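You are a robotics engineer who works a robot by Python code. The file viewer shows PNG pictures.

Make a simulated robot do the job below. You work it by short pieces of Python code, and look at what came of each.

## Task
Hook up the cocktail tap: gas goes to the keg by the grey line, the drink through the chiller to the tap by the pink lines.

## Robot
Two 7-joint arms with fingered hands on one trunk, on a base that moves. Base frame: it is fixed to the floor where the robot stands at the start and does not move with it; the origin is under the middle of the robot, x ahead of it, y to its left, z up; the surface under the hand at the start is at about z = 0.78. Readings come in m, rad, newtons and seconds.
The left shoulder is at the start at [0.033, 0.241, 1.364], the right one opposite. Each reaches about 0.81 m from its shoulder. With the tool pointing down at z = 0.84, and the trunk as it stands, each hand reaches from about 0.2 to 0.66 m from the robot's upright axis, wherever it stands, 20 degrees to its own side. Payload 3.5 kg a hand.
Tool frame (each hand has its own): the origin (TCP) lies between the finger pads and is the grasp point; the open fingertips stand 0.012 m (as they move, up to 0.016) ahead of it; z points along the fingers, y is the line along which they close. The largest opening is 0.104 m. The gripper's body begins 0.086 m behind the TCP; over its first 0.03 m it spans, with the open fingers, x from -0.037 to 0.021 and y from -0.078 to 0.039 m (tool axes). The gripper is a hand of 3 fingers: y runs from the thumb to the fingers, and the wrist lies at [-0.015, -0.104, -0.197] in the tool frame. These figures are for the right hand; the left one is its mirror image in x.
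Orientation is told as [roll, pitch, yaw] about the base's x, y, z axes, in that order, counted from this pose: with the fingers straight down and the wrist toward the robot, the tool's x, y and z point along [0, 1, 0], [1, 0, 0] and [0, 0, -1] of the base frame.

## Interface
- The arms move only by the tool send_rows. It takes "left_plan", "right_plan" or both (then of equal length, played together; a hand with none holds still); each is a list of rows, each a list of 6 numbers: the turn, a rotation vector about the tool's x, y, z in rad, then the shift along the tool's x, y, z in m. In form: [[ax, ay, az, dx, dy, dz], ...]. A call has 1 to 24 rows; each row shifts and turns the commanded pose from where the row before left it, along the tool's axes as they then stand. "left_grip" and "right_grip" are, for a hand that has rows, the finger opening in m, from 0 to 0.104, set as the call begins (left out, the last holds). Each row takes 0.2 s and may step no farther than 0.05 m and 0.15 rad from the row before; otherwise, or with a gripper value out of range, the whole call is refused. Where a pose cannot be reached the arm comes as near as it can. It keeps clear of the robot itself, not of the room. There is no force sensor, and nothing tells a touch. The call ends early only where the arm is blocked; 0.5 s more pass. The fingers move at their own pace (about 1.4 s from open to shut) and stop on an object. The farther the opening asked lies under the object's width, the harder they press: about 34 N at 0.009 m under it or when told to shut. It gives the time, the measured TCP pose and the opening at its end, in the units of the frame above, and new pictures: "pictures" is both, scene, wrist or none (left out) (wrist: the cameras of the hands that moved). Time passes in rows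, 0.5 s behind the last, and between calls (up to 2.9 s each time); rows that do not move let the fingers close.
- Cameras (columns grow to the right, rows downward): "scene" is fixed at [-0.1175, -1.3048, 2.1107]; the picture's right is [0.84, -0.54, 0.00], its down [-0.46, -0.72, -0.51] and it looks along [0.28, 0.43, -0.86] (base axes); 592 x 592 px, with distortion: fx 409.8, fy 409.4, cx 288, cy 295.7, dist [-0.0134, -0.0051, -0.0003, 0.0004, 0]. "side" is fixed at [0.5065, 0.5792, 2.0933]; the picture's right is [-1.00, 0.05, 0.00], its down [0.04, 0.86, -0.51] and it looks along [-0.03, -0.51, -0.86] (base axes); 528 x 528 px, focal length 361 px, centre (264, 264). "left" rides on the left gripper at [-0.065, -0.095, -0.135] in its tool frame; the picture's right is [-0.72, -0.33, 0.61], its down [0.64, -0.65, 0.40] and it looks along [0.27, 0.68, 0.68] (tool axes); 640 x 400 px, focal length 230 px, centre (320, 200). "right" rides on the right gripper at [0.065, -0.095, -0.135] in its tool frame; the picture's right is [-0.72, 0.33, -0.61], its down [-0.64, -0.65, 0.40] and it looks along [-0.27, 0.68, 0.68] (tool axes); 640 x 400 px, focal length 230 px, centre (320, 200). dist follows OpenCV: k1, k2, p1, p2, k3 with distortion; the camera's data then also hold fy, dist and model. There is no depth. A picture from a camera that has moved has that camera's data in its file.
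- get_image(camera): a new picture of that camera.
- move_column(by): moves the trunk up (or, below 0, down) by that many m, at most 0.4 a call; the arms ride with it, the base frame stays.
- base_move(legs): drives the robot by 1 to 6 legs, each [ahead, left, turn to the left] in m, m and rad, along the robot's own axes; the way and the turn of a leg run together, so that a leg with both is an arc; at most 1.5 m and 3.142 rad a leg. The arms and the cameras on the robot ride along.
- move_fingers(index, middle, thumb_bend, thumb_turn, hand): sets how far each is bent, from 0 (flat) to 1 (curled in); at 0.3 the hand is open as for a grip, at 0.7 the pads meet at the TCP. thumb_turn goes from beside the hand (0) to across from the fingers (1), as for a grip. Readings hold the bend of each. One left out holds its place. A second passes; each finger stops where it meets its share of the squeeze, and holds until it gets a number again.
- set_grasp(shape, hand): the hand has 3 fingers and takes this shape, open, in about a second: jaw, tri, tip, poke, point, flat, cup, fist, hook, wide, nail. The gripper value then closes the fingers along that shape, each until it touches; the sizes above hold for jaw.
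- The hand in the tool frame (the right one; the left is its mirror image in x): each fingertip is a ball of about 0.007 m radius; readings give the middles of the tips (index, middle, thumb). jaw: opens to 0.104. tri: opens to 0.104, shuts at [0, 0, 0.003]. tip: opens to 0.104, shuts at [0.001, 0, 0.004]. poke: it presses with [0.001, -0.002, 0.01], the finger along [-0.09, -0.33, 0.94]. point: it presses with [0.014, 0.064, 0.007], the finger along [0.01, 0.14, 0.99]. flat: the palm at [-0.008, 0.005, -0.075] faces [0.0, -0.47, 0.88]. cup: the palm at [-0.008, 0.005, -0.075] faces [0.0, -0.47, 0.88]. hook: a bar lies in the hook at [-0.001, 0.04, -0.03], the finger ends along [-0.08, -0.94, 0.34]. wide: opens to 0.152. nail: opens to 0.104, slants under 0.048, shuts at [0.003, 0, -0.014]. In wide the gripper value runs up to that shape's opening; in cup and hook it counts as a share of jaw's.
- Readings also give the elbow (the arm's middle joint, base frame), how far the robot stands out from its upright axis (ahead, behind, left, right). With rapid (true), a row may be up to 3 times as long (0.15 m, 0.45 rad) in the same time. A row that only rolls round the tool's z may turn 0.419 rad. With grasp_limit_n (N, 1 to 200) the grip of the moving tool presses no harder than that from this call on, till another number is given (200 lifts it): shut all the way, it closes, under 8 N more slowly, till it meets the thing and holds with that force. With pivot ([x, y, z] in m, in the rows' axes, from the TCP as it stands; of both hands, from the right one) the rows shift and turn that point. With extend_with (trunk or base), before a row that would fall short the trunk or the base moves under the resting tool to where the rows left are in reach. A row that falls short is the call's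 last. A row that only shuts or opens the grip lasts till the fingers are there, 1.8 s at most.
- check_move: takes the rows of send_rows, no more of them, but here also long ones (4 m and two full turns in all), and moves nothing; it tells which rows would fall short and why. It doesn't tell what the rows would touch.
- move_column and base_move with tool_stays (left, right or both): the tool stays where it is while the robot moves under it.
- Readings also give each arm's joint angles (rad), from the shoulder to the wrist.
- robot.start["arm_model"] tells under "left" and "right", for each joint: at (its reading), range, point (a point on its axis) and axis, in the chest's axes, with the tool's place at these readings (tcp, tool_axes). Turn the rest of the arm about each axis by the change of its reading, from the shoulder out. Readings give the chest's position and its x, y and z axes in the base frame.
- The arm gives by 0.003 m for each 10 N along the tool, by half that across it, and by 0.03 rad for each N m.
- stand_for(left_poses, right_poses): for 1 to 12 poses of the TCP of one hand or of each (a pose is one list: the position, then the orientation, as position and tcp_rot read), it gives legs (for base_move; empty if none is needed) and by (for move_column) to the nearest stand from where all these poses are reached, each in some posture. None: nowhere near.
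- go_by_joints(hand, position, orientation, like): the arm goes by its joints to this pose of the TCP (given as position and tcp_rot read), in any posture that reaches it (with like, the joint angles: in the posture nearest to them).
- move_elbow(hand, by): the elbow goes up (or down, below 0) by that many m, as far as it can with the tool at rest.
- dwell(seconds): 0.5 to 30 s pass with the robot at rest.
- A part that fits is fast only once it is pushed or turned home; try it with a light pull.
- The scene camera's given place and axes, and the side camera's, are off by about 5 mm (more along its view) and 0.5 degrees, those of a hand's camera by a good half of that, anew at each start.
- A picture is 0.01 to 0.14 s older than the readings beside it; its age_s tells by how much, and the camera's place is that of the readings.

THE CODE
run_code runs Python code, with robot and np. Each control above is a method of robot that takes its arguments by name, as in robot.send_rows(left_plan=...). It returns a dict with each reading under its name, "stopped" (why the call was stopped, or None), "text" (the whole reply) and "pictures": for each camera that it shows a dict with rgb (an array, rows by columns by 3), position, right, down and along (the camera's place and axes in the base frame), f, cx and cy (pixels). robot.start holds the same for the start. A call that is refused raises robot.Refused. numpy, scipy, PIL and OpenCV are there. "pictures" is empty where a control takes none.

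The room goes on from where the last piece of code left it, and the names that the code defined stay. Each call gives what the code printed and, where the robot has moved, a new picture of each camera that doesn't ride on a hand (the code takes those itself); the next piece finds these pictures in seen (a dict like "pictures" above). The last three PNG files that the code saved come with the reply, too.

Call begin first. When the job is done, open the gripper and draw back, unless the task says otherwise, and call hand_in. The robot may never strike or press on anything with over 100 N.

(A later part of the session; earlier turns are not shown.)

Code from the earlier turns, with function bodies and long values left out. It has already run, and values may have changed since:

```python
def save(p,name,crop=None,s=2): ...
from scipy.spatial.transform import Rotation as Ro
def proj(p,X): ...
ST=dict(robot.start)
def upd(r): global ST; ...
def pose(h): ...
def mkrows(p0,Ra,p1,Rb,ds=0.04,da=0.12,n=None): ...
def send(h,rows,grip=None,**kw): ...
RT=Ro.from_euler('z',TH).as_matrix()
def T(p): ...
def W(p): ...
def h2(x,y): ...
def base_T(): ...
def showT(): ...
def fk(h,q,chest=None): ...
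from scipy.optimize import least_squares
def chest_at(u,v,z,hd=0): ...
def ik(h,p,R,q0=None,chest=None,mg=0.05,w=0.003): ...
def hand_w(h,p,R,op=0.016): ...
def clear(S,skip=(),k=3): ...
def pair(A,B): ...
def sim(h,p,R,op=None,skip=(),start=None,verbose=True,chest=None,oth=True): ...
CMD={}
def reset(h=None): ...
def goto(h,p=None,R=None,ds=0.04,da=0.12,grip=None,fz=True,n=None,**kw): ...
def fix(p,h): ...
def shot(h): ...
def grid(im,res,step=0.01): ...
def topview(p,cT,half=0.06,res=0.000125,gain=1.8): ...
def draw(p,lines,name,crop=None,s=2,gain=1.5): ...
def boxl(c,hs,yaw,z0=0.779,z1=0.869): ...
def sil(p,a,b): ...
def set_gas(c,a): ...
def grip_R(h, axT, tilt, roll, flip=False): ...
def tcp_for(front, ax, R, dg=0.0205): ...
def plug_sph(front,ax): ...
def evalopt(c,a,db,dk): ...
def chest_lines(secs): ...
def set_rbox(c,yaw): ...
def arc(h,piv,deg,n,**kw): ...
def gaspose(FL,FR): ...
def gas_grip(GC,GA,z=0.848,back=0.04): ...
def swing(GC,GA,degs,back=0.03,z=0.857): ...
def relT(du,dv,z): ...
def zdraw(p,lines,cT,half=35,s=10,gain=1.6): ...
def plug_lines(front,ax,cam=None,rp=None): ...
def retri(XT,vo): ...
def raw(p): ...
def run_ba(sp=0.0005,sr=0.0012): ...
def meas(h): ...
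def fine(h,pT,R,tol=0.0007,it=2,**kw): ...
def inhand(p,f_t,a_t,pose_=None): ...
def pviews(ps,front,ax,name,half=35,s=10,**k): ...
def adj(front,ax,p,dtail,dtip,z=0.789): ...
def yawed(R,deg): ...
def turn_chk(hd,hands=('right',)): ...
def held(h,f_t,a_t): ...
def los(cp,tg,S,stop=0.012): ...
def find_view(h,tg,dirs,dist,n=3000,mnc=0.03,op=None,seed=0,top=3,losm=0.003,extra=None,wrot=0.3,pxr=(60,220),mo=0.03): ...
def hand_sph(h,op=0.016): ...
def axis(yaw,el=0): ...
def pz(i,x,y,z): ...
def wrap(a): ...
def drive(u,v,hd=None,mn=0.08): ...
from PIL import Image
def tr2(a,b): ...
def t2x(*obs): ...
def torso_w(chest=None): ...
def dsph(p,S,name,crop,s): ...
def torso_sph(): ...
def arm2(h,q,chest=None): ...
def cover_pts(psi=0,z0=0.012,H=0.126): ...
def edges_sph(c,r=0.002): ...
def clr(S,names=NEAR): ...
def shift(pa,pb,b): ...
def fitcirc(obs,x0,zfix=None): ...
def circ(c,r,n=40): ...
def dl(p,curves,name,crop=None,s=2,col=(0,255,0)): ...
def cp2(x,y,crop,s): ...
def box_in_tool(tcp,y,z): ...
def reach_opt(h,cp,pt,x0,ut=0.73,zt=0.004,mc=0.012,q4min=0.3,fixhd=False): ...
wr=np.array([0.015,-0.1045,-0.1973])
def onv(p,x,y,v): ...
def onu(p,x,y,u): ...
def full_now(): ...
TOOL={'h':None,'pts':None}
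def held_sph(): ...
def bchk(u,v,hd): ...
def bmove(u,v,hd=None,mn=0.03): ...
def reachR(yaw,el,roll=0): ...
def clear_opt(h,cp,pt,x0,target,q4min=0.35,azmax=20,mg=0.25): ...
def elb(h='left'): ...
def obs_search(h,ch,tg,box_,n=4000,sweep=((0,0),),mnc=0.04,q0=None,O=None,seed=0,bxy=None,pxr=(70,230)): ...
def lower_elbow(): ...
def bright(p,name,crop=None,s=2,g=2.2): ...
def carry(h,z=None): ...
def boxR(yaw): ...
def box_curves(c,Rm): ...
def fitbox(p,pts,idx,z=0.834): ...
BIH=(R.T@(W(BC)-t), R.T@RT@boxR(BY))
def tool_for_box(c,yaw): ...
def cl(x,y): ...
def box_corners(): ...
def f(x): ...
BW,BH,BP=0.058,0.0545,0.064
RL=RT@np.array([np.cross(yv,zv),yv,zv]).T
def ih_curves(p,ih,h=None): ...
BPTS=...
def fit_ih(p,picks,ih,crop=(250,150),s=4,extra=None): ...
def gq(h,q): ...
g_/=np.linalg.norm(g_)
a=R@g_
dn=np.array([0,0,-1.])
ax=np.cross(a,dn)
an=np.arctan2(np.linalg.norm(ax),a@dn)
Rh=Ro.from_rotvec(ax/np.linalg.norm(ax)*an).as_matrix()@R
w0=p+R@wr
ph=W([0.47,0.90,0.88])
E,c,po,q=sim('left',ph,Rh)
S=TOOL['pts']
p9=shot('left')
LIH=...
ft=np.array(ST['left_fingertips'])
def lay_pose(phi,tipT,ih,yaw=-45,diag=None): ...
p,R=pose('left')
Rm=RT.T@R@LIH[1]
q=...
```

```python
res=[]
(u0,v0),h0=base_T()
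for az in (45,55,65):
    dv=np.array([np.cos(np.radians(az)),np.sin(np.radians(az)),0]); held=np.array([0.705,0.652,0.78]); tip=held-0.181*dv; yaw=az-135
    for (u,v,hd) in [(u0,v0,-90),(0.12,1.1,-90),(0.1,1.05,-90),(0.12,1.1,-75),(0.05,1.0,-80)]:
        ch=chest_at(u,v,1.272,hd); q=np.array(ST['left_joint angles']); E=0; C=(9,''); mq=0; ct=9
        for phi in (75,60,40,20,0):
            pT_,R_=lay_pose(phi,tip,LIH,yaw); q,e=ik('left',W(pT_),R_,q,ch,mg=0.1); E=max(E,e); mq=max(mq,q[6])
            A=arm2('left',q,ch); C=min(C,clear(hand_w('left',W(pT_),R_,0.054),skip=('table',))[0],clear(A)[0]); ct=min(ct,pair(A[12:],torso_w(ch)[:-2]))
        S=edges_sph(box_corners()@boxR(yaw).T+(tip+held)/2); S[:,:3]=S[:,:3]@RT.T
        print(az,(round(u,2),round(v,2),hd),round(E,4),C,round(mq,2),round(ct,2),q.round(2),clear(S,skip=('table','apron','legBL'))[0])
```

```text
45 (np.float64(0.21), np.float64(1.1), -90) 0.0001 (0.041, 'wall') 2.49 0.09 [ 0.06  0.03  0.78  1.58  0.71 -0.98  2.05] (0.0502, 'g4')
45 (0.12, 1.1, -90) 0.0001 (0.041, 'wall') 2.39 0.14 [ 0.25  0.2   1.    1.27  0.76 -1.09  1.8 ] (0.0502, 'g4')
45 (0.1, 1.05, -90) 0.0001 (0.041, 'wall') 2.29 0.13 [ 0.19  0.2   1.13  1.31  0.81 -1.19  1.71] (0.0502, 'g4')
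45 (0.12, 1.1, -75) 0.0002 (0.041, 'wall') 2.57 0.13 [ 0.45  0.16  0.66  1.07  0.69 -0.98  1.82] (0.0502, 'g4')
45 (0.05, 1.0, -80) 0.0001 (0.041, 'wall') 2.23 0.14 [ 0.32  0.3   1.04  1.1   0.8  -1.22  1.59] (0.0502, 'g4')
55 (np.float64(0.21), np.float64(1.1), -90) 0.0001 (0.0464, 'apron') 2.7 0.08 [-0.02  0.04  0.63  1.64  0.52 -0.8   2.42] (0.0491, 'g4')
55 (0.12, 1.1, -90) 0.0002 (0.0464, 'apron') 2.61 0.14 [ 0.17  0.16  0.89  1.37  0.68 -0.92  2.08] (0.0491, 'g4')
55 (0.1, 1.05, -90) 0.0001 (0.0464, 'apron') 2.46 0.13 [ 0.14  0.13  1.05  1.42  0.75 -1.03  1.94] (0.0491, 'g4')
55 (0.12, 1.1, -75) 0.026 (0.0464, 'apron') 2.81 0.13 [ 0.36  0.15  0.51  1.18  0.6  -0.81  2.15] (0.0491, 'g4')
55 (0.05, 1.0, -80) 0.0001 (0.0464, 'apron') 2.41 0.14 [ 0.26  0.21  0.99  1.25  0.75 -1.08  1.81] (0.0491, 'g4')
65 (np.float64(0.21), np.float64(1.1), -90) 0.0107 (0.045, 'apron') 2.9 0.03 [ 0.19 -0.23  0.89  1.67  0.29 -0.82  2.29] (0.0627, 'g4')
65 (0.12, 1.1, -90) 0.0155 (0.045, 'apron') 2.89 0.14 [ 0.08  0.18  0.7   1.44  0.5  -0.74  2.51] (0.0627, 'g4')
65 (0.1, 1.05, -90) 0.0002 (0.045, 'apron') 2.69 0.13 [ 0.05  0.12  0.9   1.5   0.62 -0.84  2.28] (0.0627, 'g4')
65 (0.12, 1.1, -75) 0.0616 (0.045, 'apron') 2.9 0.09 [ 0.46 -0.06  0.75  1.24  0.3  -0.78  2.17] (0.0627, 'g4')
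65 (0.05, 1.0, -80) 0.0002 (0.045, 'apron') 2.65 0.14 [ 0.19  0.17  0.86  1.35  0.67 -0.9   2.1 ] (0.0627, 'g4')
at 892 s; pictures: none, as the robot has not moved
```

```python
def path(h,poses,ds=0.02,da=0.08,**kw):
    rows=[]; p0,Ra,_=CMD[h]
    for pT_,R_ in poses:
        rows+=mkrows(p0,Ra,W(pT_),R_,ds,da); p0,Ra=W(pT_),R_
    r=send(h,rows,**kw); CMD[h][0]=p0.copy(); CMD[h][1]=Ra.copy()
    p2,R2=pose(h); print(h,'T',T(p2),'err mm',(T(p2-p0)*1000).round(1),'rot',(T(Ro.from_matrix(R2@Ra.T).as_rotvec())*1000).round(0),'q',ST[h+'_joint angles'])
    if r['stopped']: reset(h)
    return r
az=48; dv=np.array([np.cos(np.radians(az)),np.sin(np.radians(az)),0]); held=np.array([0.70,0.648,0.78]); tipL=held-0.181*dv; yawL=az-135
reset()
path('left',[lay_pose(76,tipL+[0,0,0.012],LIH,yawL)],ds=0.008,da=0.05)
path('left',[lay_pose(74,tipL+[0,0,0.001],LIH,yawL)]+[lay_pose(phi,tipL+[0,0,0.001],LIH,yawL) for phi in np.arange(70,29,-4)],ds=0.012,da=0.08)
p9=shot('left'); dl(p9,ih_curves(p9,LIH),'a.png',(180,150,420,400),4); print(ST['left_fingertips'],ST['left_opening'])
```

```text
left T [0.5699 0.5076 0.9676] err mm [-2.2  1.5 -1.6] rot [ 0. -4. -3.] q [0.829, -0.035, -0.105, 1.091, -0.84, -1.82, 2.529]
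left T [0.6582 0.6057 0.9124] err mm [-1.3  2.5  1.1] rot [-2. -4. -4.] q [0.192, 0.089, 0.374, 1.885, -0.105, -1.415, 2.532]
[[-0.0073, 0.0561, 0.0031], [0.0111, 0.0567, 0.0029], [-0.0009, -0.0073, 0.0011]] 0.048
at 900 s; pictures: scene, side, a.png
```

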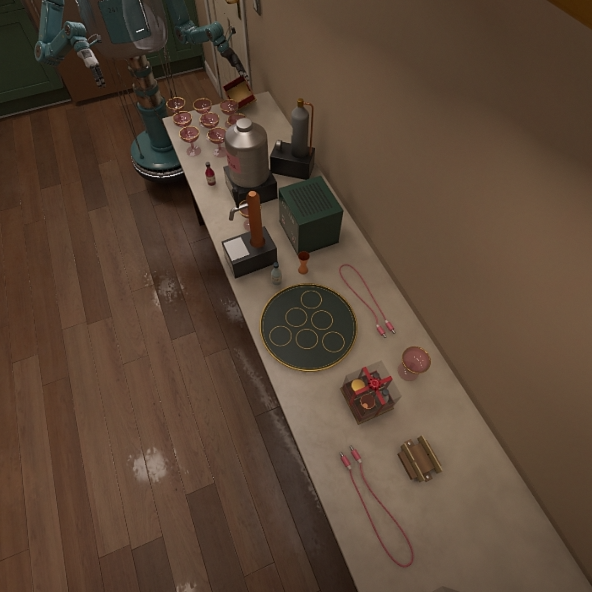

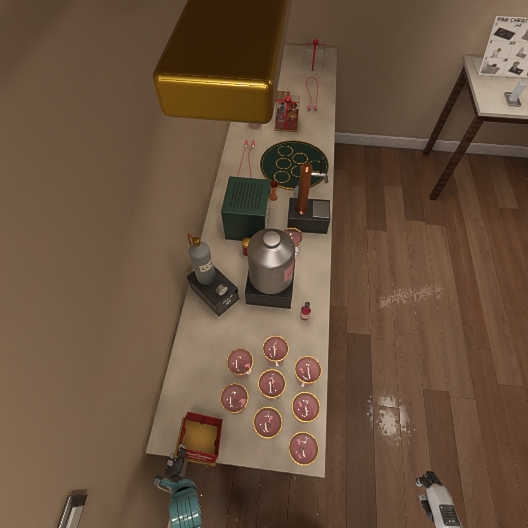

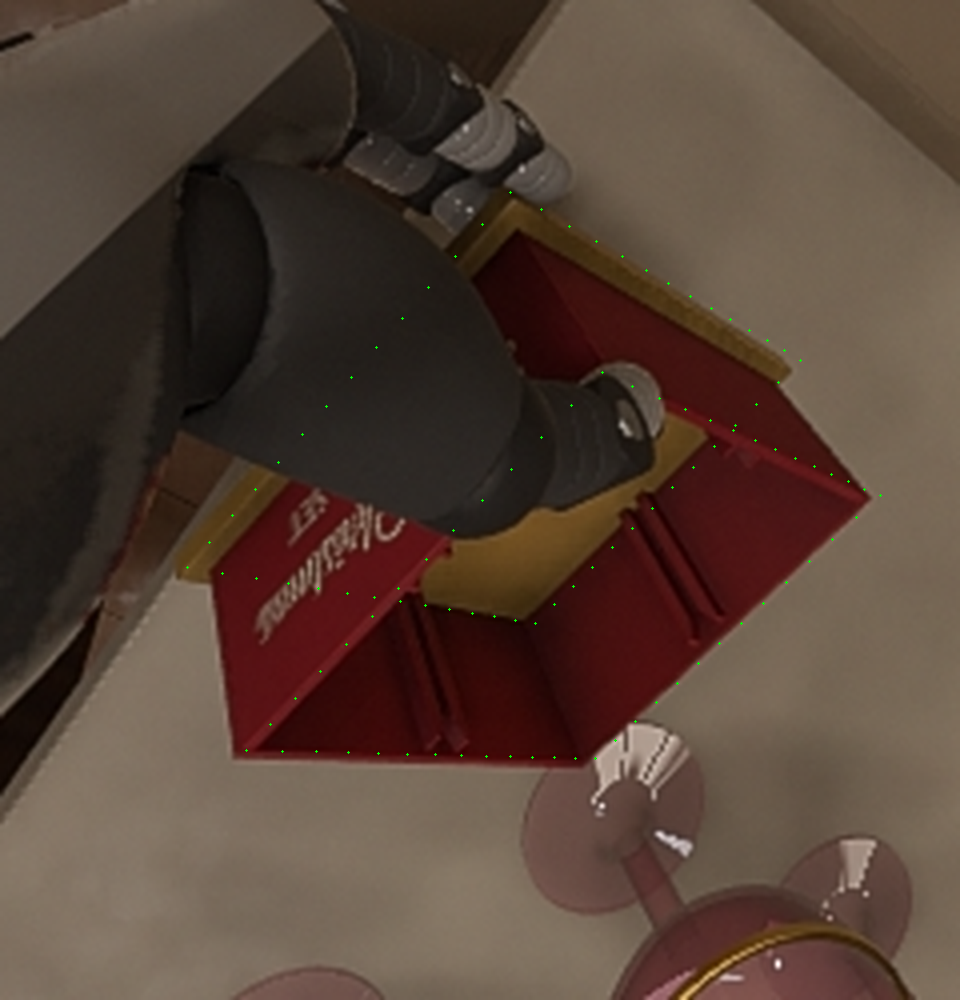

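```python
path('left',[lay_pose(phi,tipL+[0,0,0.001],LIH,yawL) for phi in (26,22,18,14,10,7,4,2,0.5)],ds=0.012,da=0.08)
p9=shot('left'); dl(p9,ih_curves(p9,LIH),'a.png',(180,150,420,400),4); print(ST['left_fingertips'],ST['left_opening'])
print(clear(full_now()))
```

```text
left T [0.6897 0.6425 0.8341] err mm [-2.3  3.3 -0.9] rot [ -3. -10.  -2.] q [-0.096, 0.202, 0.51, 1.62, 0.679, -0.768, 2.412]
[[-0.0073, 0.0561, 0.0031], [0.0111, 0.0567, 0.0029], [-0.0009, -0.0073, 0.0011]] 0.048
[(-0.0037, 'table'), (0.0193, 'apron'), (0.0377, 'legBL')]
at 904 s; pictures: scene, side, a.png
```

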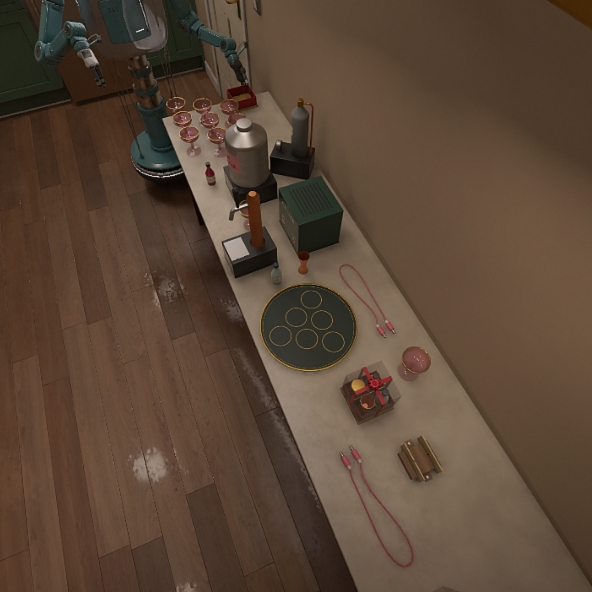

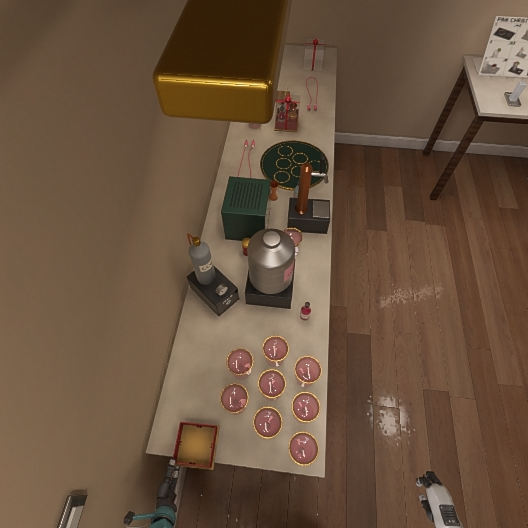

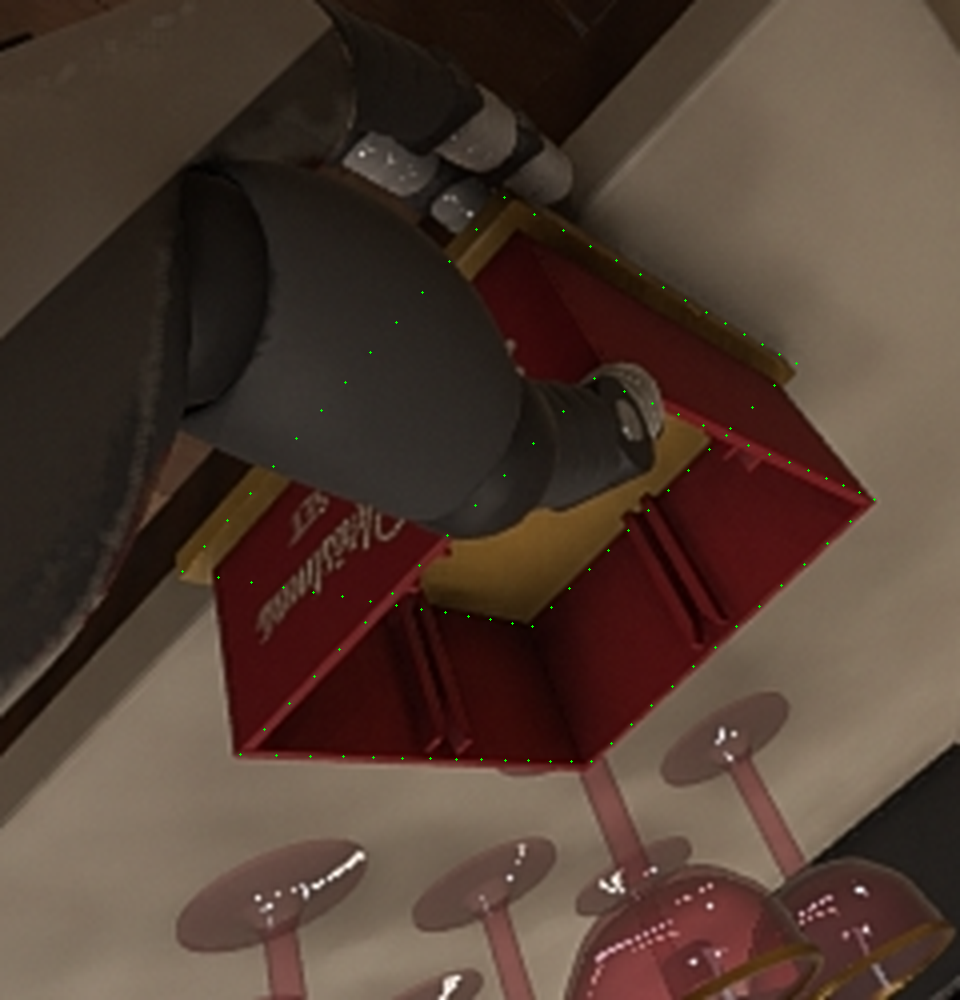

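```python
upd(robot.move_fingers(index=0.24,hand='left')); print(ST['left_bend'],ST['left_fingertips'])
reset(); p,R=pose('left'); pT0=T(p); hc=T(p+R@(LIH[0]+LIH[1]@BPTS['pN0'])); tp0=T(p+R@(LIH[0]+LIH[1]@BPTS['pF0'])); print(hc,tp0)
poses=[]
for s_ in np.linspace(0,1,14)[1:]:
    a=np.radians(48+42*s_); tp=tp0+s_*np.array([-0.005,-0.028,0]); h_=tp+0.181*np.array([np.cos(a),np.sin(a),0])
    d=h_-hc; d[2]=0.003*min(1,4*s_)
    poses.append((pT0+d,R))
path('left',poses,ds=0.02)
p9=shot('left'); dl(p9,ih_curves(p9,LIH),'a.png',(180,150,480,400),3.5); print(ST['left_fingertips'],ST['left_opening'])
```

```text
[0.25, 0.31, 0.67, 1.0] [[-0.0079, 0.0682, -0.002], [0.0102, 0.0572, 0.0046], [-0.0009, -0.0073, 0.0011]]
[0.6984 0.6516 0.7815] [0.577  0.5174 0.7784]
left T [0.5651 0.6598 0.8371] err mm [ 1.7 -1.7  0.3] rot [-4.  1. -0.] q [-0.237, -0.023, 0.309, 1.895, 0.291, -0.735, 2.686]
[[-0.0079, 0.0682, -0.002], [0.0117, 0.0583, 0.0049], [-0.0006, -0.0073, 0.0008]] 0.0603
at 908 s; pictures: scene, side, a.png
```

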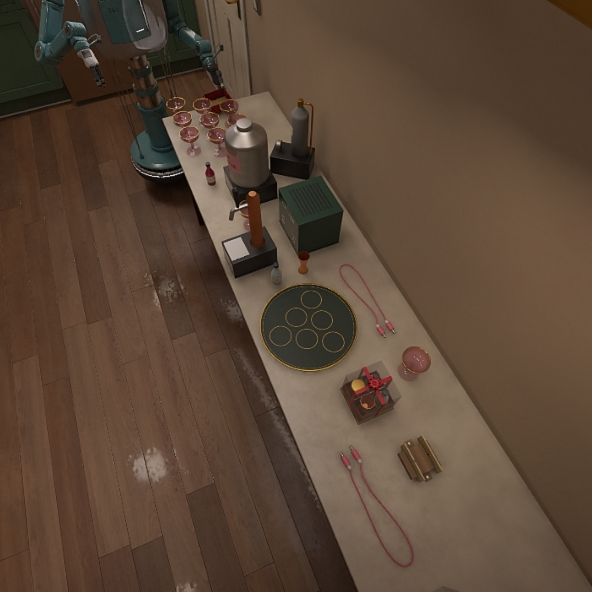

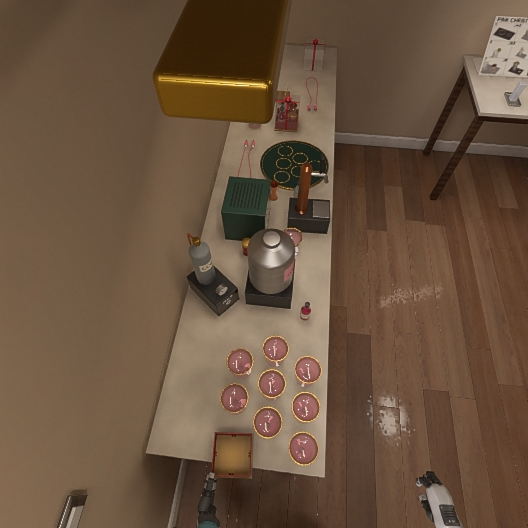

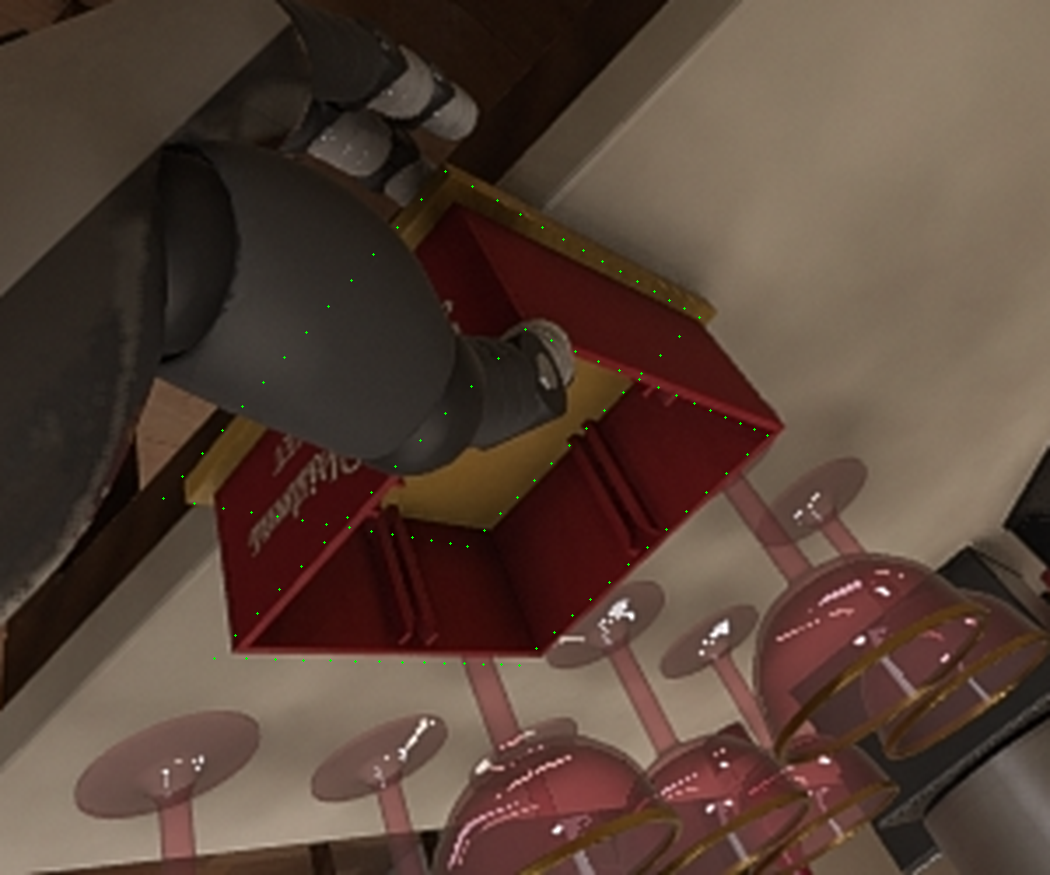

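```python
LIH=fit_ih(p9,dict(rA=(785,426),rF=(543,657),rB=(232,653),pA=(718,308),wN=(463,205),wA=(703,320),fF=(491,529)),LIH,crop=(180,150),s=3.5)
p,R=pose('left'); print((T(p)+(box_corners()@LIH[1].T+LIH[0])@R.T@RT).round(4))
goto('left',CMD['left'][0]+W([0.025,-0.008,0]),ds=0.006,fz=False)
goto('left',CMD['left'][0]+W([0,0,-0.0045]),ds=0.002,fz=False)
upd(robot.move_fingers(thumb_bend=0.48,hand='left')); print(ST['left_bend'],ST['left_fingertips'])
reset(); goto('left',CMD['left'][0]+W([0,0,-0.005]),ds=0.003)
goto('left',CMD['left'][0]+W([0.02,0.035,0]),ds=0.01)
upd(robot.move_fingers(index=0.33,middle=0.33,thumb_bend=0.48,thumb_turn=1.0,hand='left')); print(ST['left_bend'],ST['left_fingertips'])
TOOL['pts']=None
pl=shot('left'); save(pl,'a.png',(180,150,480,400),4)
```

```text
res [ 0.7  1.1 -0.2  0.3  1.7  0.2  0.4  1.2 -1.3 -1.6 -1.3 -0.1 -0.3 -1.1 -0.4] drot deg [ 0.4 -2.3  0.6] tip [0.1118 0.0312 0.1341] reach 0.371
[[0.5783 0.5454 0.841 ]
 [0.5682 0.6609 0.8401]
 [0.4526 0.6507 0.8372]
 [0.4628 0.5352 0.8381]
 [0.5862 0.5396 0.7867]
 [0.575  0.6671 0.7857]
 [0.4475 0.6559 0.7825]
 [0.4588 0.5284 0.7835]]
left T [0.5896 0.6535 0.8375] err mm [1.2 0.1 0.7] fk [ 1.2 -0.7  2.2] rot [-5.  1.  1.] open 0.0603
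left T [0.5898 0.6524 0.8334] err mm [ 1.4 -1.   1.1] fk [ 0.8 -1.2  1.5] rot [-7.  5. -0.] open 0.0602
[0.25, 0.34, 0.5, 0.99] [[-0.0079, 0.0682, -0.002], [0.012, 0.0539, 0.0052], [0.0001, -0.0322, 0.0016]]
left T [0.5882 0.6518 0.828 ] err mm [-1.7 -0.7 -0.2] fk [-1.2 -1.1  2. ] rot [-2.  2.  3.] open 0.0886
left T [0.6086 0.6884 0.8298] err mm [-0.5  1.3  1.7] fk [-0.8  0.5  1.8] rot [ 0.  1. -3.] open 0.0878
[0.33, 0.33, 0.48, 0.99] [[-0.0057, 0.0549, 0.0043], [0.0107, 0.0561, 0.0039], [0.0005, -0.0364, 0.0033]]
at 915 s; pictures: scene, side, a.png
```

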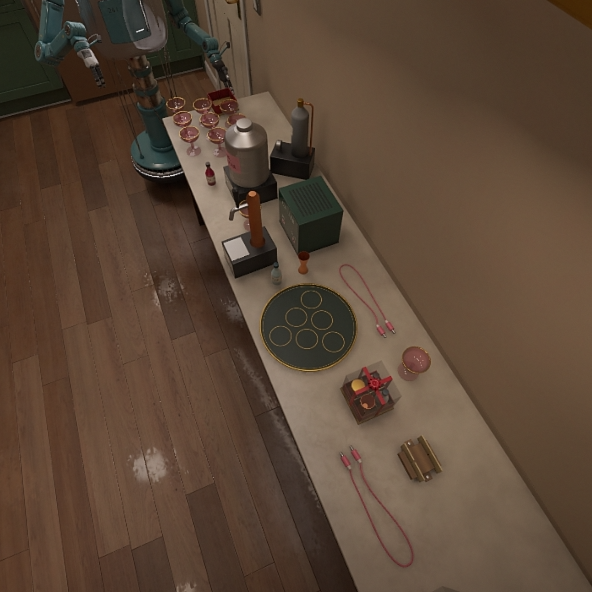

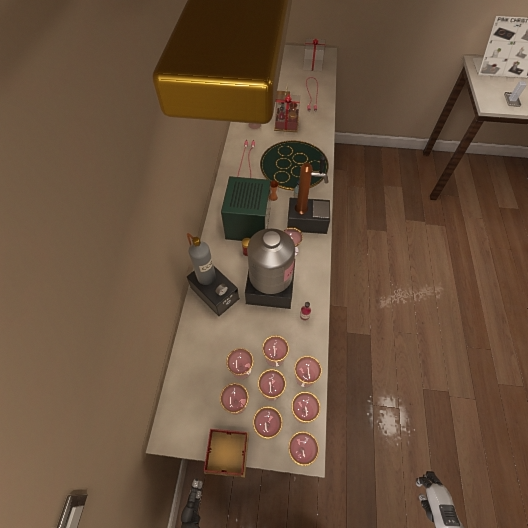

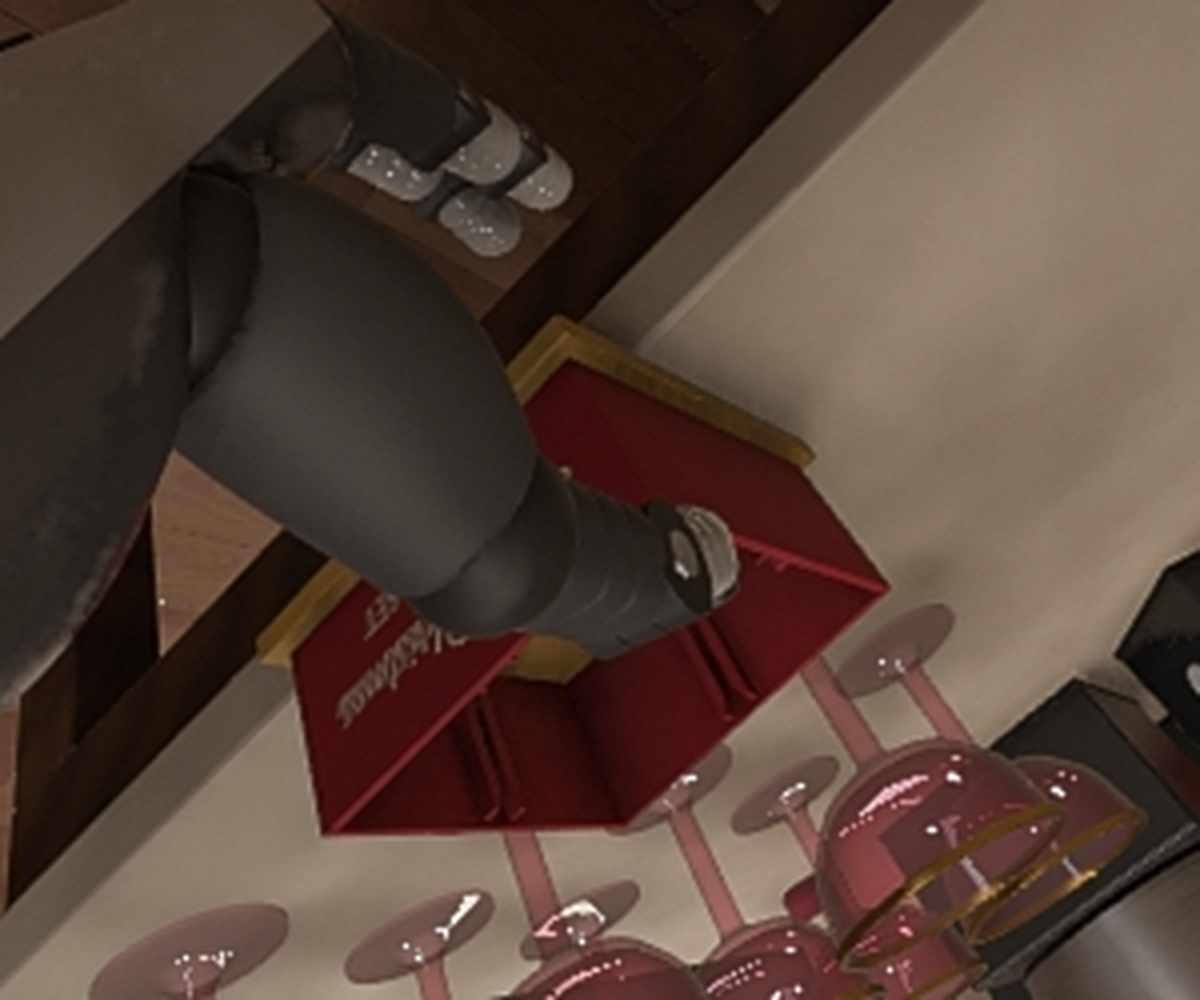

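```python
import inspect
print(BPTS)
print(LIH, BIH, RL, wr)
pl2=shot('left')
crop=(180,150,440,400)
Image.fromarray(pl2['rgb']).crop(crop).resize((260*4,250*4),Image.LANCZOS).save('a.png')
pks=dict(rA=(890,587), rF=(622,824), rB=(322,835), pA=(815,455), wN=(566,358), wA=(803,470), fF=(566,684), pN0=(558,317))
def fit_box(p,pks,crop,s,x0):
    def f_(x):
        Rm=boxR(x[2]); c=np.array([x[0],x[1],0.78]); r=[]
        for k,(a,b) in pks.items():
            if k in BPTS: r+=list(proj(p,W(c+Rm@BPTS[k]))-h2(*cp2(a,b,crop,s)))
        return r
    s_=least_squares(f_,x0); print(s_.x,s_.fun.round(1)); return s_.x
xb=fit_box(pl,pks,(180,150),4,[0.542,0.59,-85])
dl(pl2,box_curves(np.array([xb[0],xb[1],0.78]),boxR(xb[2])),'b.png',crop,4)
print(showT())
```

```text
{'rA': [0.058, 0.058, 0.0545], 'rF': [0.058, -0.058, 0.0545], 'rB': [-0.058, -0.058, 0.0545], 'rN': [-0.058, 0.058, 0.0545], 'pA': [0.064, 0.064, 0.006], 'pN': [-0.064, 0.064, 0.006], 'wA': [0.058, 0.058, 0.006], 'wN': [-0.058, 0.058, 0.006], 'fF': [0.055, -0.055, 0.006], 'pA0': [0.064, 0.064, 0], 'pN0': [-0.064, 0.064, 0], 'pB': [-0.064, -0.064, 0.006], 'pB0': [-0.064, -0.064, 0], 'pF0': [0.064, -0.064, 0], 'pF': [0.064, -0.064, 0.006]}
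(array([0.0543, 0.0419, 0.065 ]), array([[-0.0927, -0.9902, -0.104 ],
       [-0.057 ,  0.1096, -0.9923],
       [ 0.9941, -0.0861, -0.0666]])) (array([0.0023, 0.0007, 0.0404]), array([[-0.0039,  0.9844, -0.176 ],
       [ 1.    ,  0.004 ,  0.0002],
       [ 0.0009, -0.176 , -0.9844]])) [[-0.9859  0.     -0.1672]
 [ 0.1672  0.     -0.9859]
 [ 0.     -1.      0.    ]] [ 0.015  -0.1045 -0.1973]
[  0.5352   0.5899 -88.2946] [-0.9  0.4  0.4  0.3  1.5 -0.4 -0.4  0.3  0.3  0.  -2.7 -1.4 -0.3 -1.7  0.1  0.4]
left T [0.6085 0.6883 0.8298] rpy [-65.4  82.   24.4] open 0.0773 q [-0.321, 0.099, 0.356, 1.871, 0.471, -0.672, 2.651] elb [0.4892 1.1368 0.9861]
right T [0.0061 0.6282 1.0157] rpy [ -0.  -15.  -85.4] open 0.0142 q [0.389, 0.592, -0.415, 2.316, 0.248, -1.478, 0.62] elb [-0.1891  0.9454  1.0333]
base (array([0.2123, 1.1002]), -1.574) chest [0.21   1.0696 1.2718] t 915.2
None
at 915 s; pictures: a.png, b.png
```

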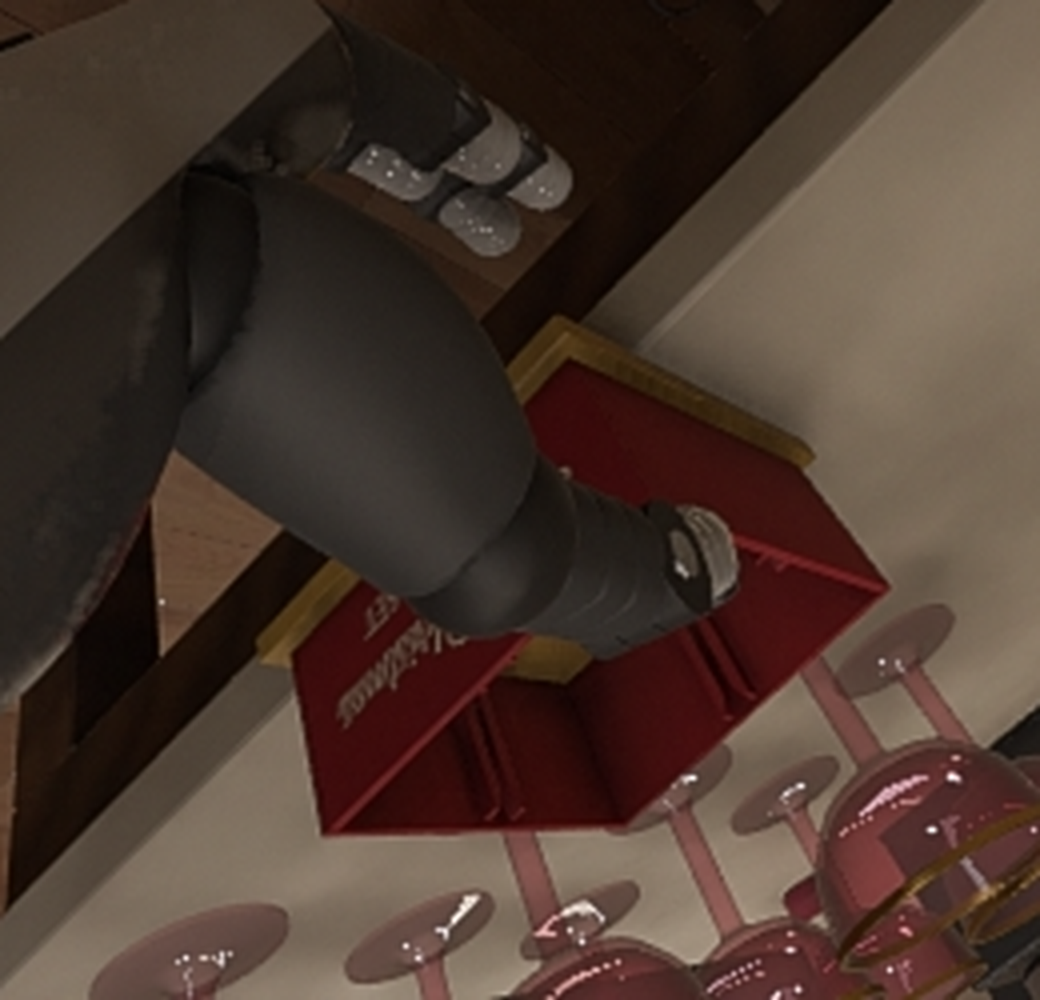

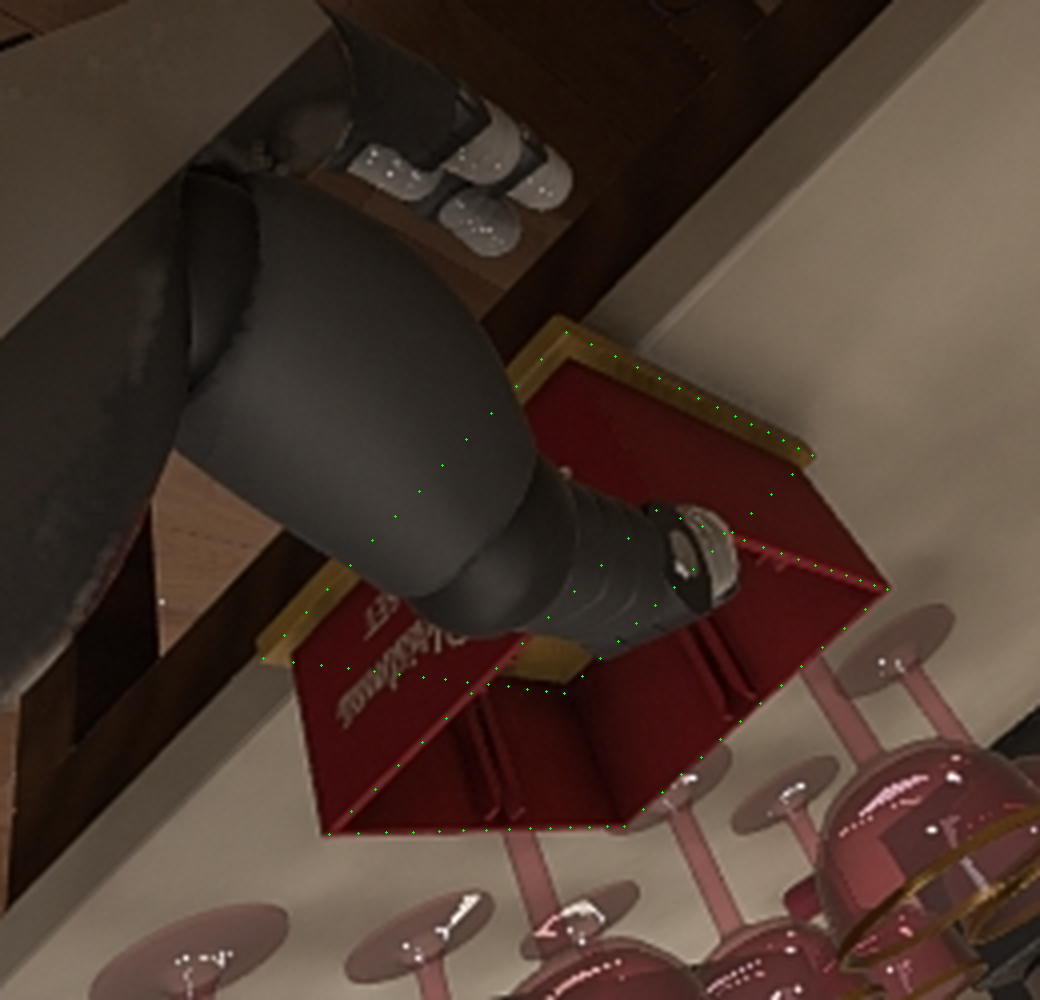

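```python
print(ST['left_fingertips'],ST['left_bend'])
cb=np.array([xb[0],xb[1],0.78]); az=np.radians(xb[2]+135); dN=np.array([np.cos(az),np.sin(az),0])
zt=-dN; yt=np.array([0,0,-1.]); xt=np.cross(yt,zt); RL2=RT@np.array([xt,yt,zt]).T
rimN=cb+dN*BW*2**.5
inset=0.012
# thumb centre at tool (0.0005,*,0.003); box diagonal at tool x=+0.002
pg=rimN-dN*inset - zt*0.003 - xt*0.002; pg[2]=0.824
print('pg',pg,'rimN',rimN)
ft=np.array(ST['left_fingertips'])
for f_ in ft: print(pg+RT.T@RL2@f_)
pre=pg+dN*0.045
E,c,po,q=sim('left',W(pre),RL2)
E,c,po,q2=sim('left',W(pg),RL2,start=(W(pre),RL2,q))
print(T(fk('left',q2)[2][3]), T(fk('left',q2)[2][5]))
```

```text
[[-0.0057, 0.0549, 0.0043], [0.0107, 0.0561, 0.0039], [0.0005, -0.0364, 0.0033]] [0.33, 0.33, 0.48, 0.99]
pg [0.5867 0.6416 0.824 ] rimN [0.5914 0.6496 0.78  ]
[0.5879 0.6346 0.7691]
[0.5762 0.6461 0.7679]
[0.5841 0.6396 0.8604]
sim left ikerr 0.0001 [(0.0351, 'a:wall'), (0.036, 'h:table'), (0.0369, 'h:wall'), (0.0594, 'h:apron')] other 0.351 q [-0.09  0.58  0.28  1.28  1.6  -1.09  1.6 ]
sim left ikerr 0.0000 [(0.0033, 'h:table'), (0.0297, 'h:apron'), (0.0505, 'a:wall'), (0.0524, 'h:wall')] other 0.351 q [-0.01  0.55  0.2   1.29  1.52 -1.04  1.69]
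[0.6129 1.043  1.0145] [0.711  0.7955 0.9284]
at 915 s; pictures: none, as the robot has not moved
```

```python
reset('left')
pre=pg+dN*0.04
p0=T(CMD['left'][0]); p0[2]=0.824
path('left',[(p0,CMD['left'][1]),(pre,RL2)],0.015,0.07)
upd(robot.dwell(seconds=0.5))
pl=shot('left')
dl(pl,box_curves(cb,boxR(xb[2])),'a.png',(180,150,440,400),4)
print(showT(),ST['left_fingertips'])
```

```text
left T [0.6141 0.6695 0.8225] err mm [-0.  -1.2 -1.5] rot [0. 1. 3.] q [-0.105, 0.689, 0.126, 1.267, 1.756, -0.965, 1.597]
left T [0.614  0.6694 0.8222] rpy [ 78.8  89.8 125.5] open 0.077 q [-0.105, 0.689, 0.124, 1.267, 1.756, -0.963, 1.599] elb [0.6462 1.0631 1.0409]
right T [0.0061 0.6282 1.0158] rpy [ -0.  -15.  -85.4] open 0.0142 q [0.387, 0.592, -0.415, 2.316, 0.246, -1.477, 0.62] elb [-0.1909  0.9469  1.0323]
base (array([0.2123, 1.1002]), -1.574) chest [0.21   1.0697 1.2723] t 918.6
None [[-0.0057, 0.0549, 0.0043], [0.0107, 0.0561, 0.0039], [0.0005, -0.0364, 0.0033]]
at 919 s; pictures: scene, side, a.png
```

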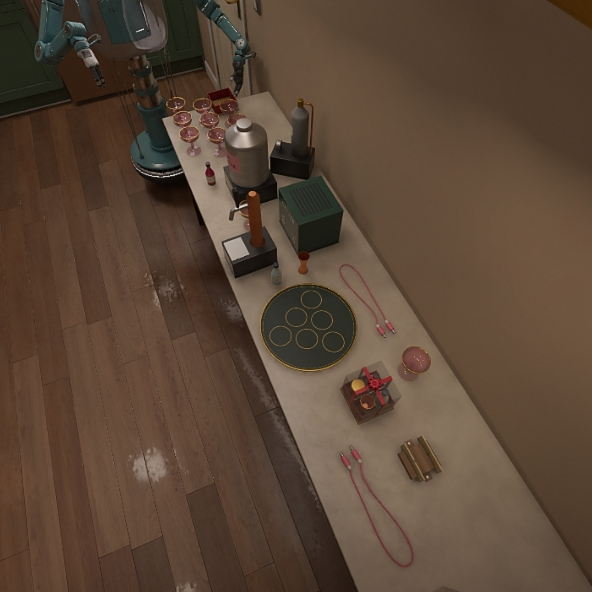

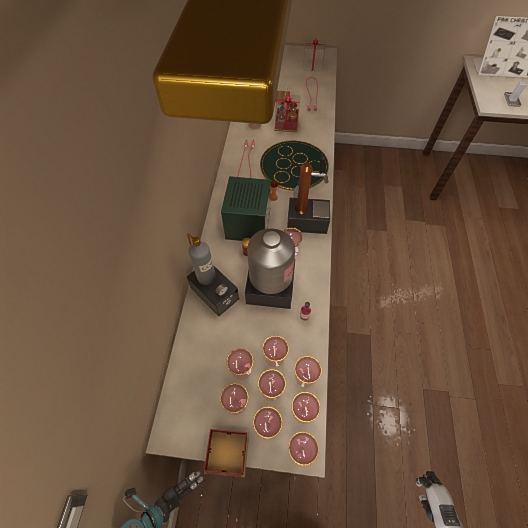

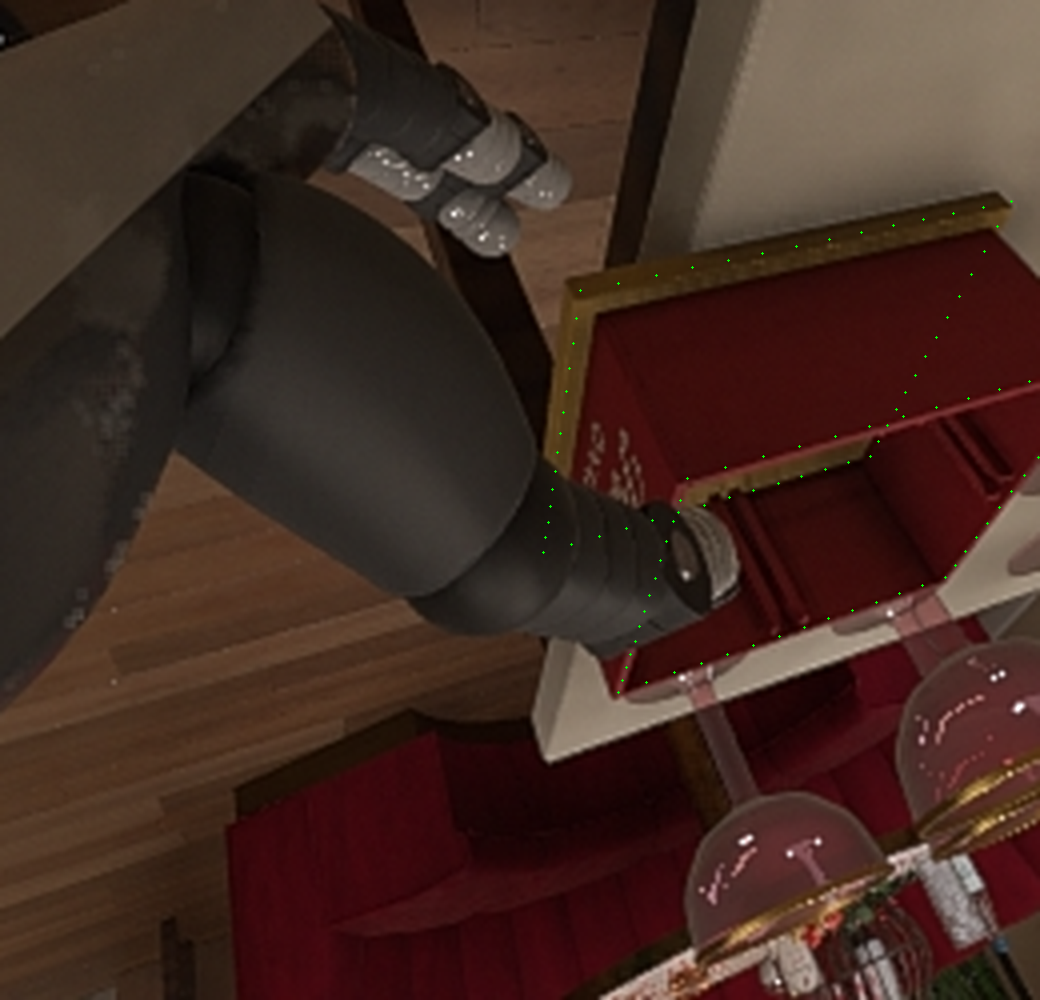

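```python
pg1=pg+dN*0.001
path('left',[(pg1+[0,0,0.0005],RL2)],0.01,0.07)
pg2=pg1.copy(); pg2[2]=0.8275
path('left',[(pg2,RL2)],0.004,0.07)
upd(robot.dwell(seconds=0.5))
pl=shot('left')
dl(pl,box_curves(cb,boxR(xb[2])),'a.png',(180,100,500,400),3)
print(showT(),ST['left_fingertips'])
```

```text
left T [0.5907 0.6402 0.823 ] err mm [ 3.3 -2.2 -1.5] rot [2. 2. 3.] q [-0.017, 0.665, 0.047, 1.271, 1.686, -0.923, 1.679]
left T [0.5902 0.6396 0.8277] err mm [ 2.8 -2.8  0.2] rot [-0. -0.  2.] q [-0.023, 0.67, 0.049, 1.286, 1.682, -0.922, 1.691]
left T [0.5904 0.6397 0.8275] rpy [ 82.2  89.8 129. ] open 0.0775 q [-0.023, 0.67, 0.049, 1.285, 1.684, -0.923, 1.689] elb [0.6409 1.0439 1.0332]
right T [0.0061 0.6282 1.0157] rpy [ -0.  -15.  -85.4] open 0.0142 q [0.387, 0.592, -0.415, 2.316, 0.246, -1.477, 0.62] elb [-0.1909  0.9469  1.0323]
base (array([0.2123, 1.1002]), -1.574) chest [0.21   1.0697 1.2723] t 920.8
None [[-0.0057, 0.0549, 0.0043], [0.0107, 0.0561, 0.0039], [0.0005, -0.0364, 0.0033]]
at 921 s; pictures: scene, side, a.png
```

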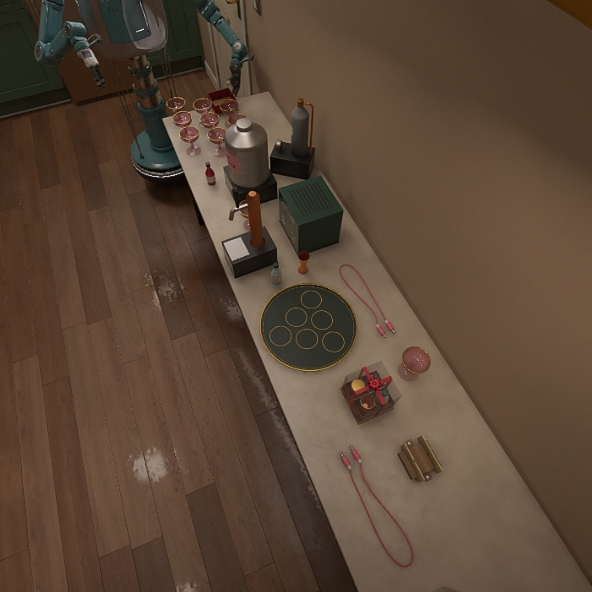

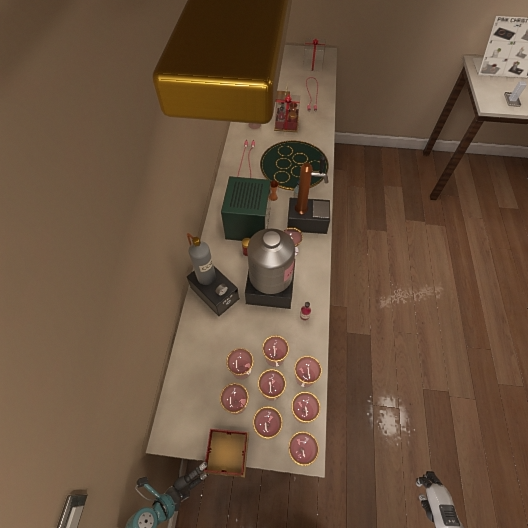

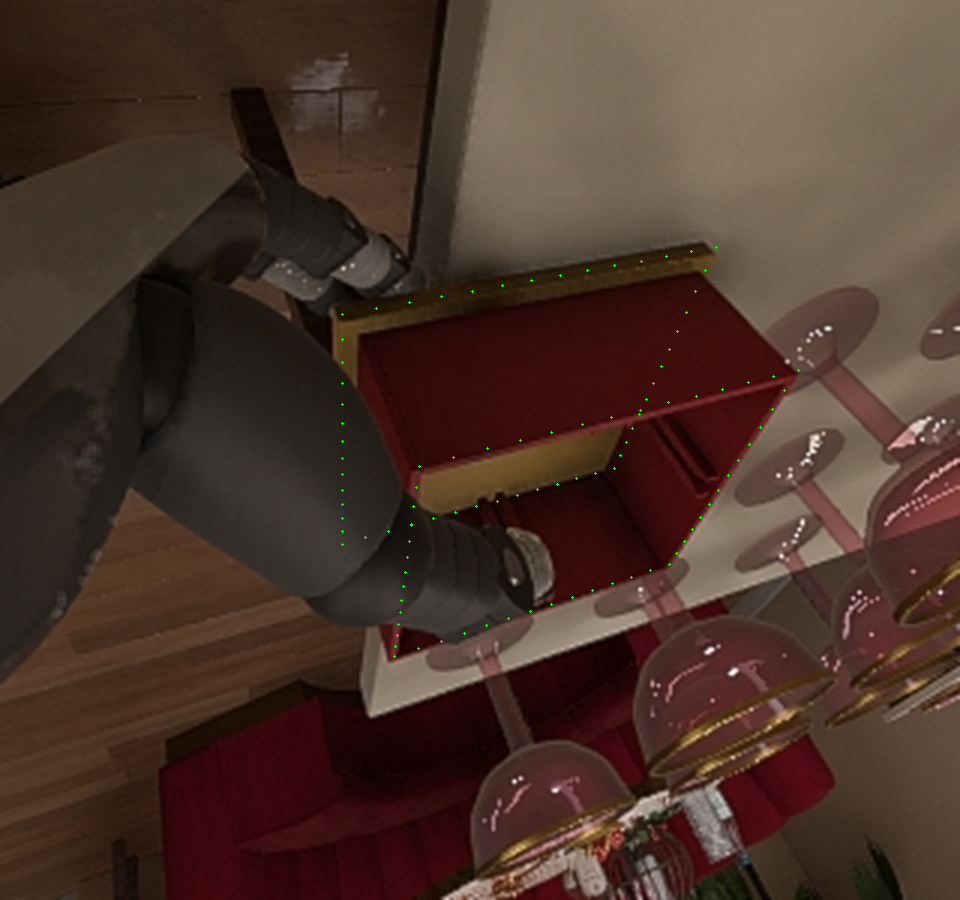

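```python
send('left',[[0,0,0,0,0.0015,0],[0,0,0,0.002,0,0],[0,0,0,0.002,0,0],[0,0,0,0,-0.0015,0]])
p,R=pose('left'); print(T(p), (R.T@(W(rimN+[0,0,BH])-p)).round(4))
pl=shot('left'); t,R=pl['tool']; print((R.T@(W(rimN+[0,0,BH])-t)).round(4))
dl(pl,box_curves(cb,boxR(xb[2])),'a.png',(180,100,500,400),3)
```

```text
[0.5857 0.644  0.8271] [-0.0004 -0.0074 -0.008 ]
[-0.0009 -0.0072 -0.0087]
at 922 s; pictures: scene, side, a.png
```

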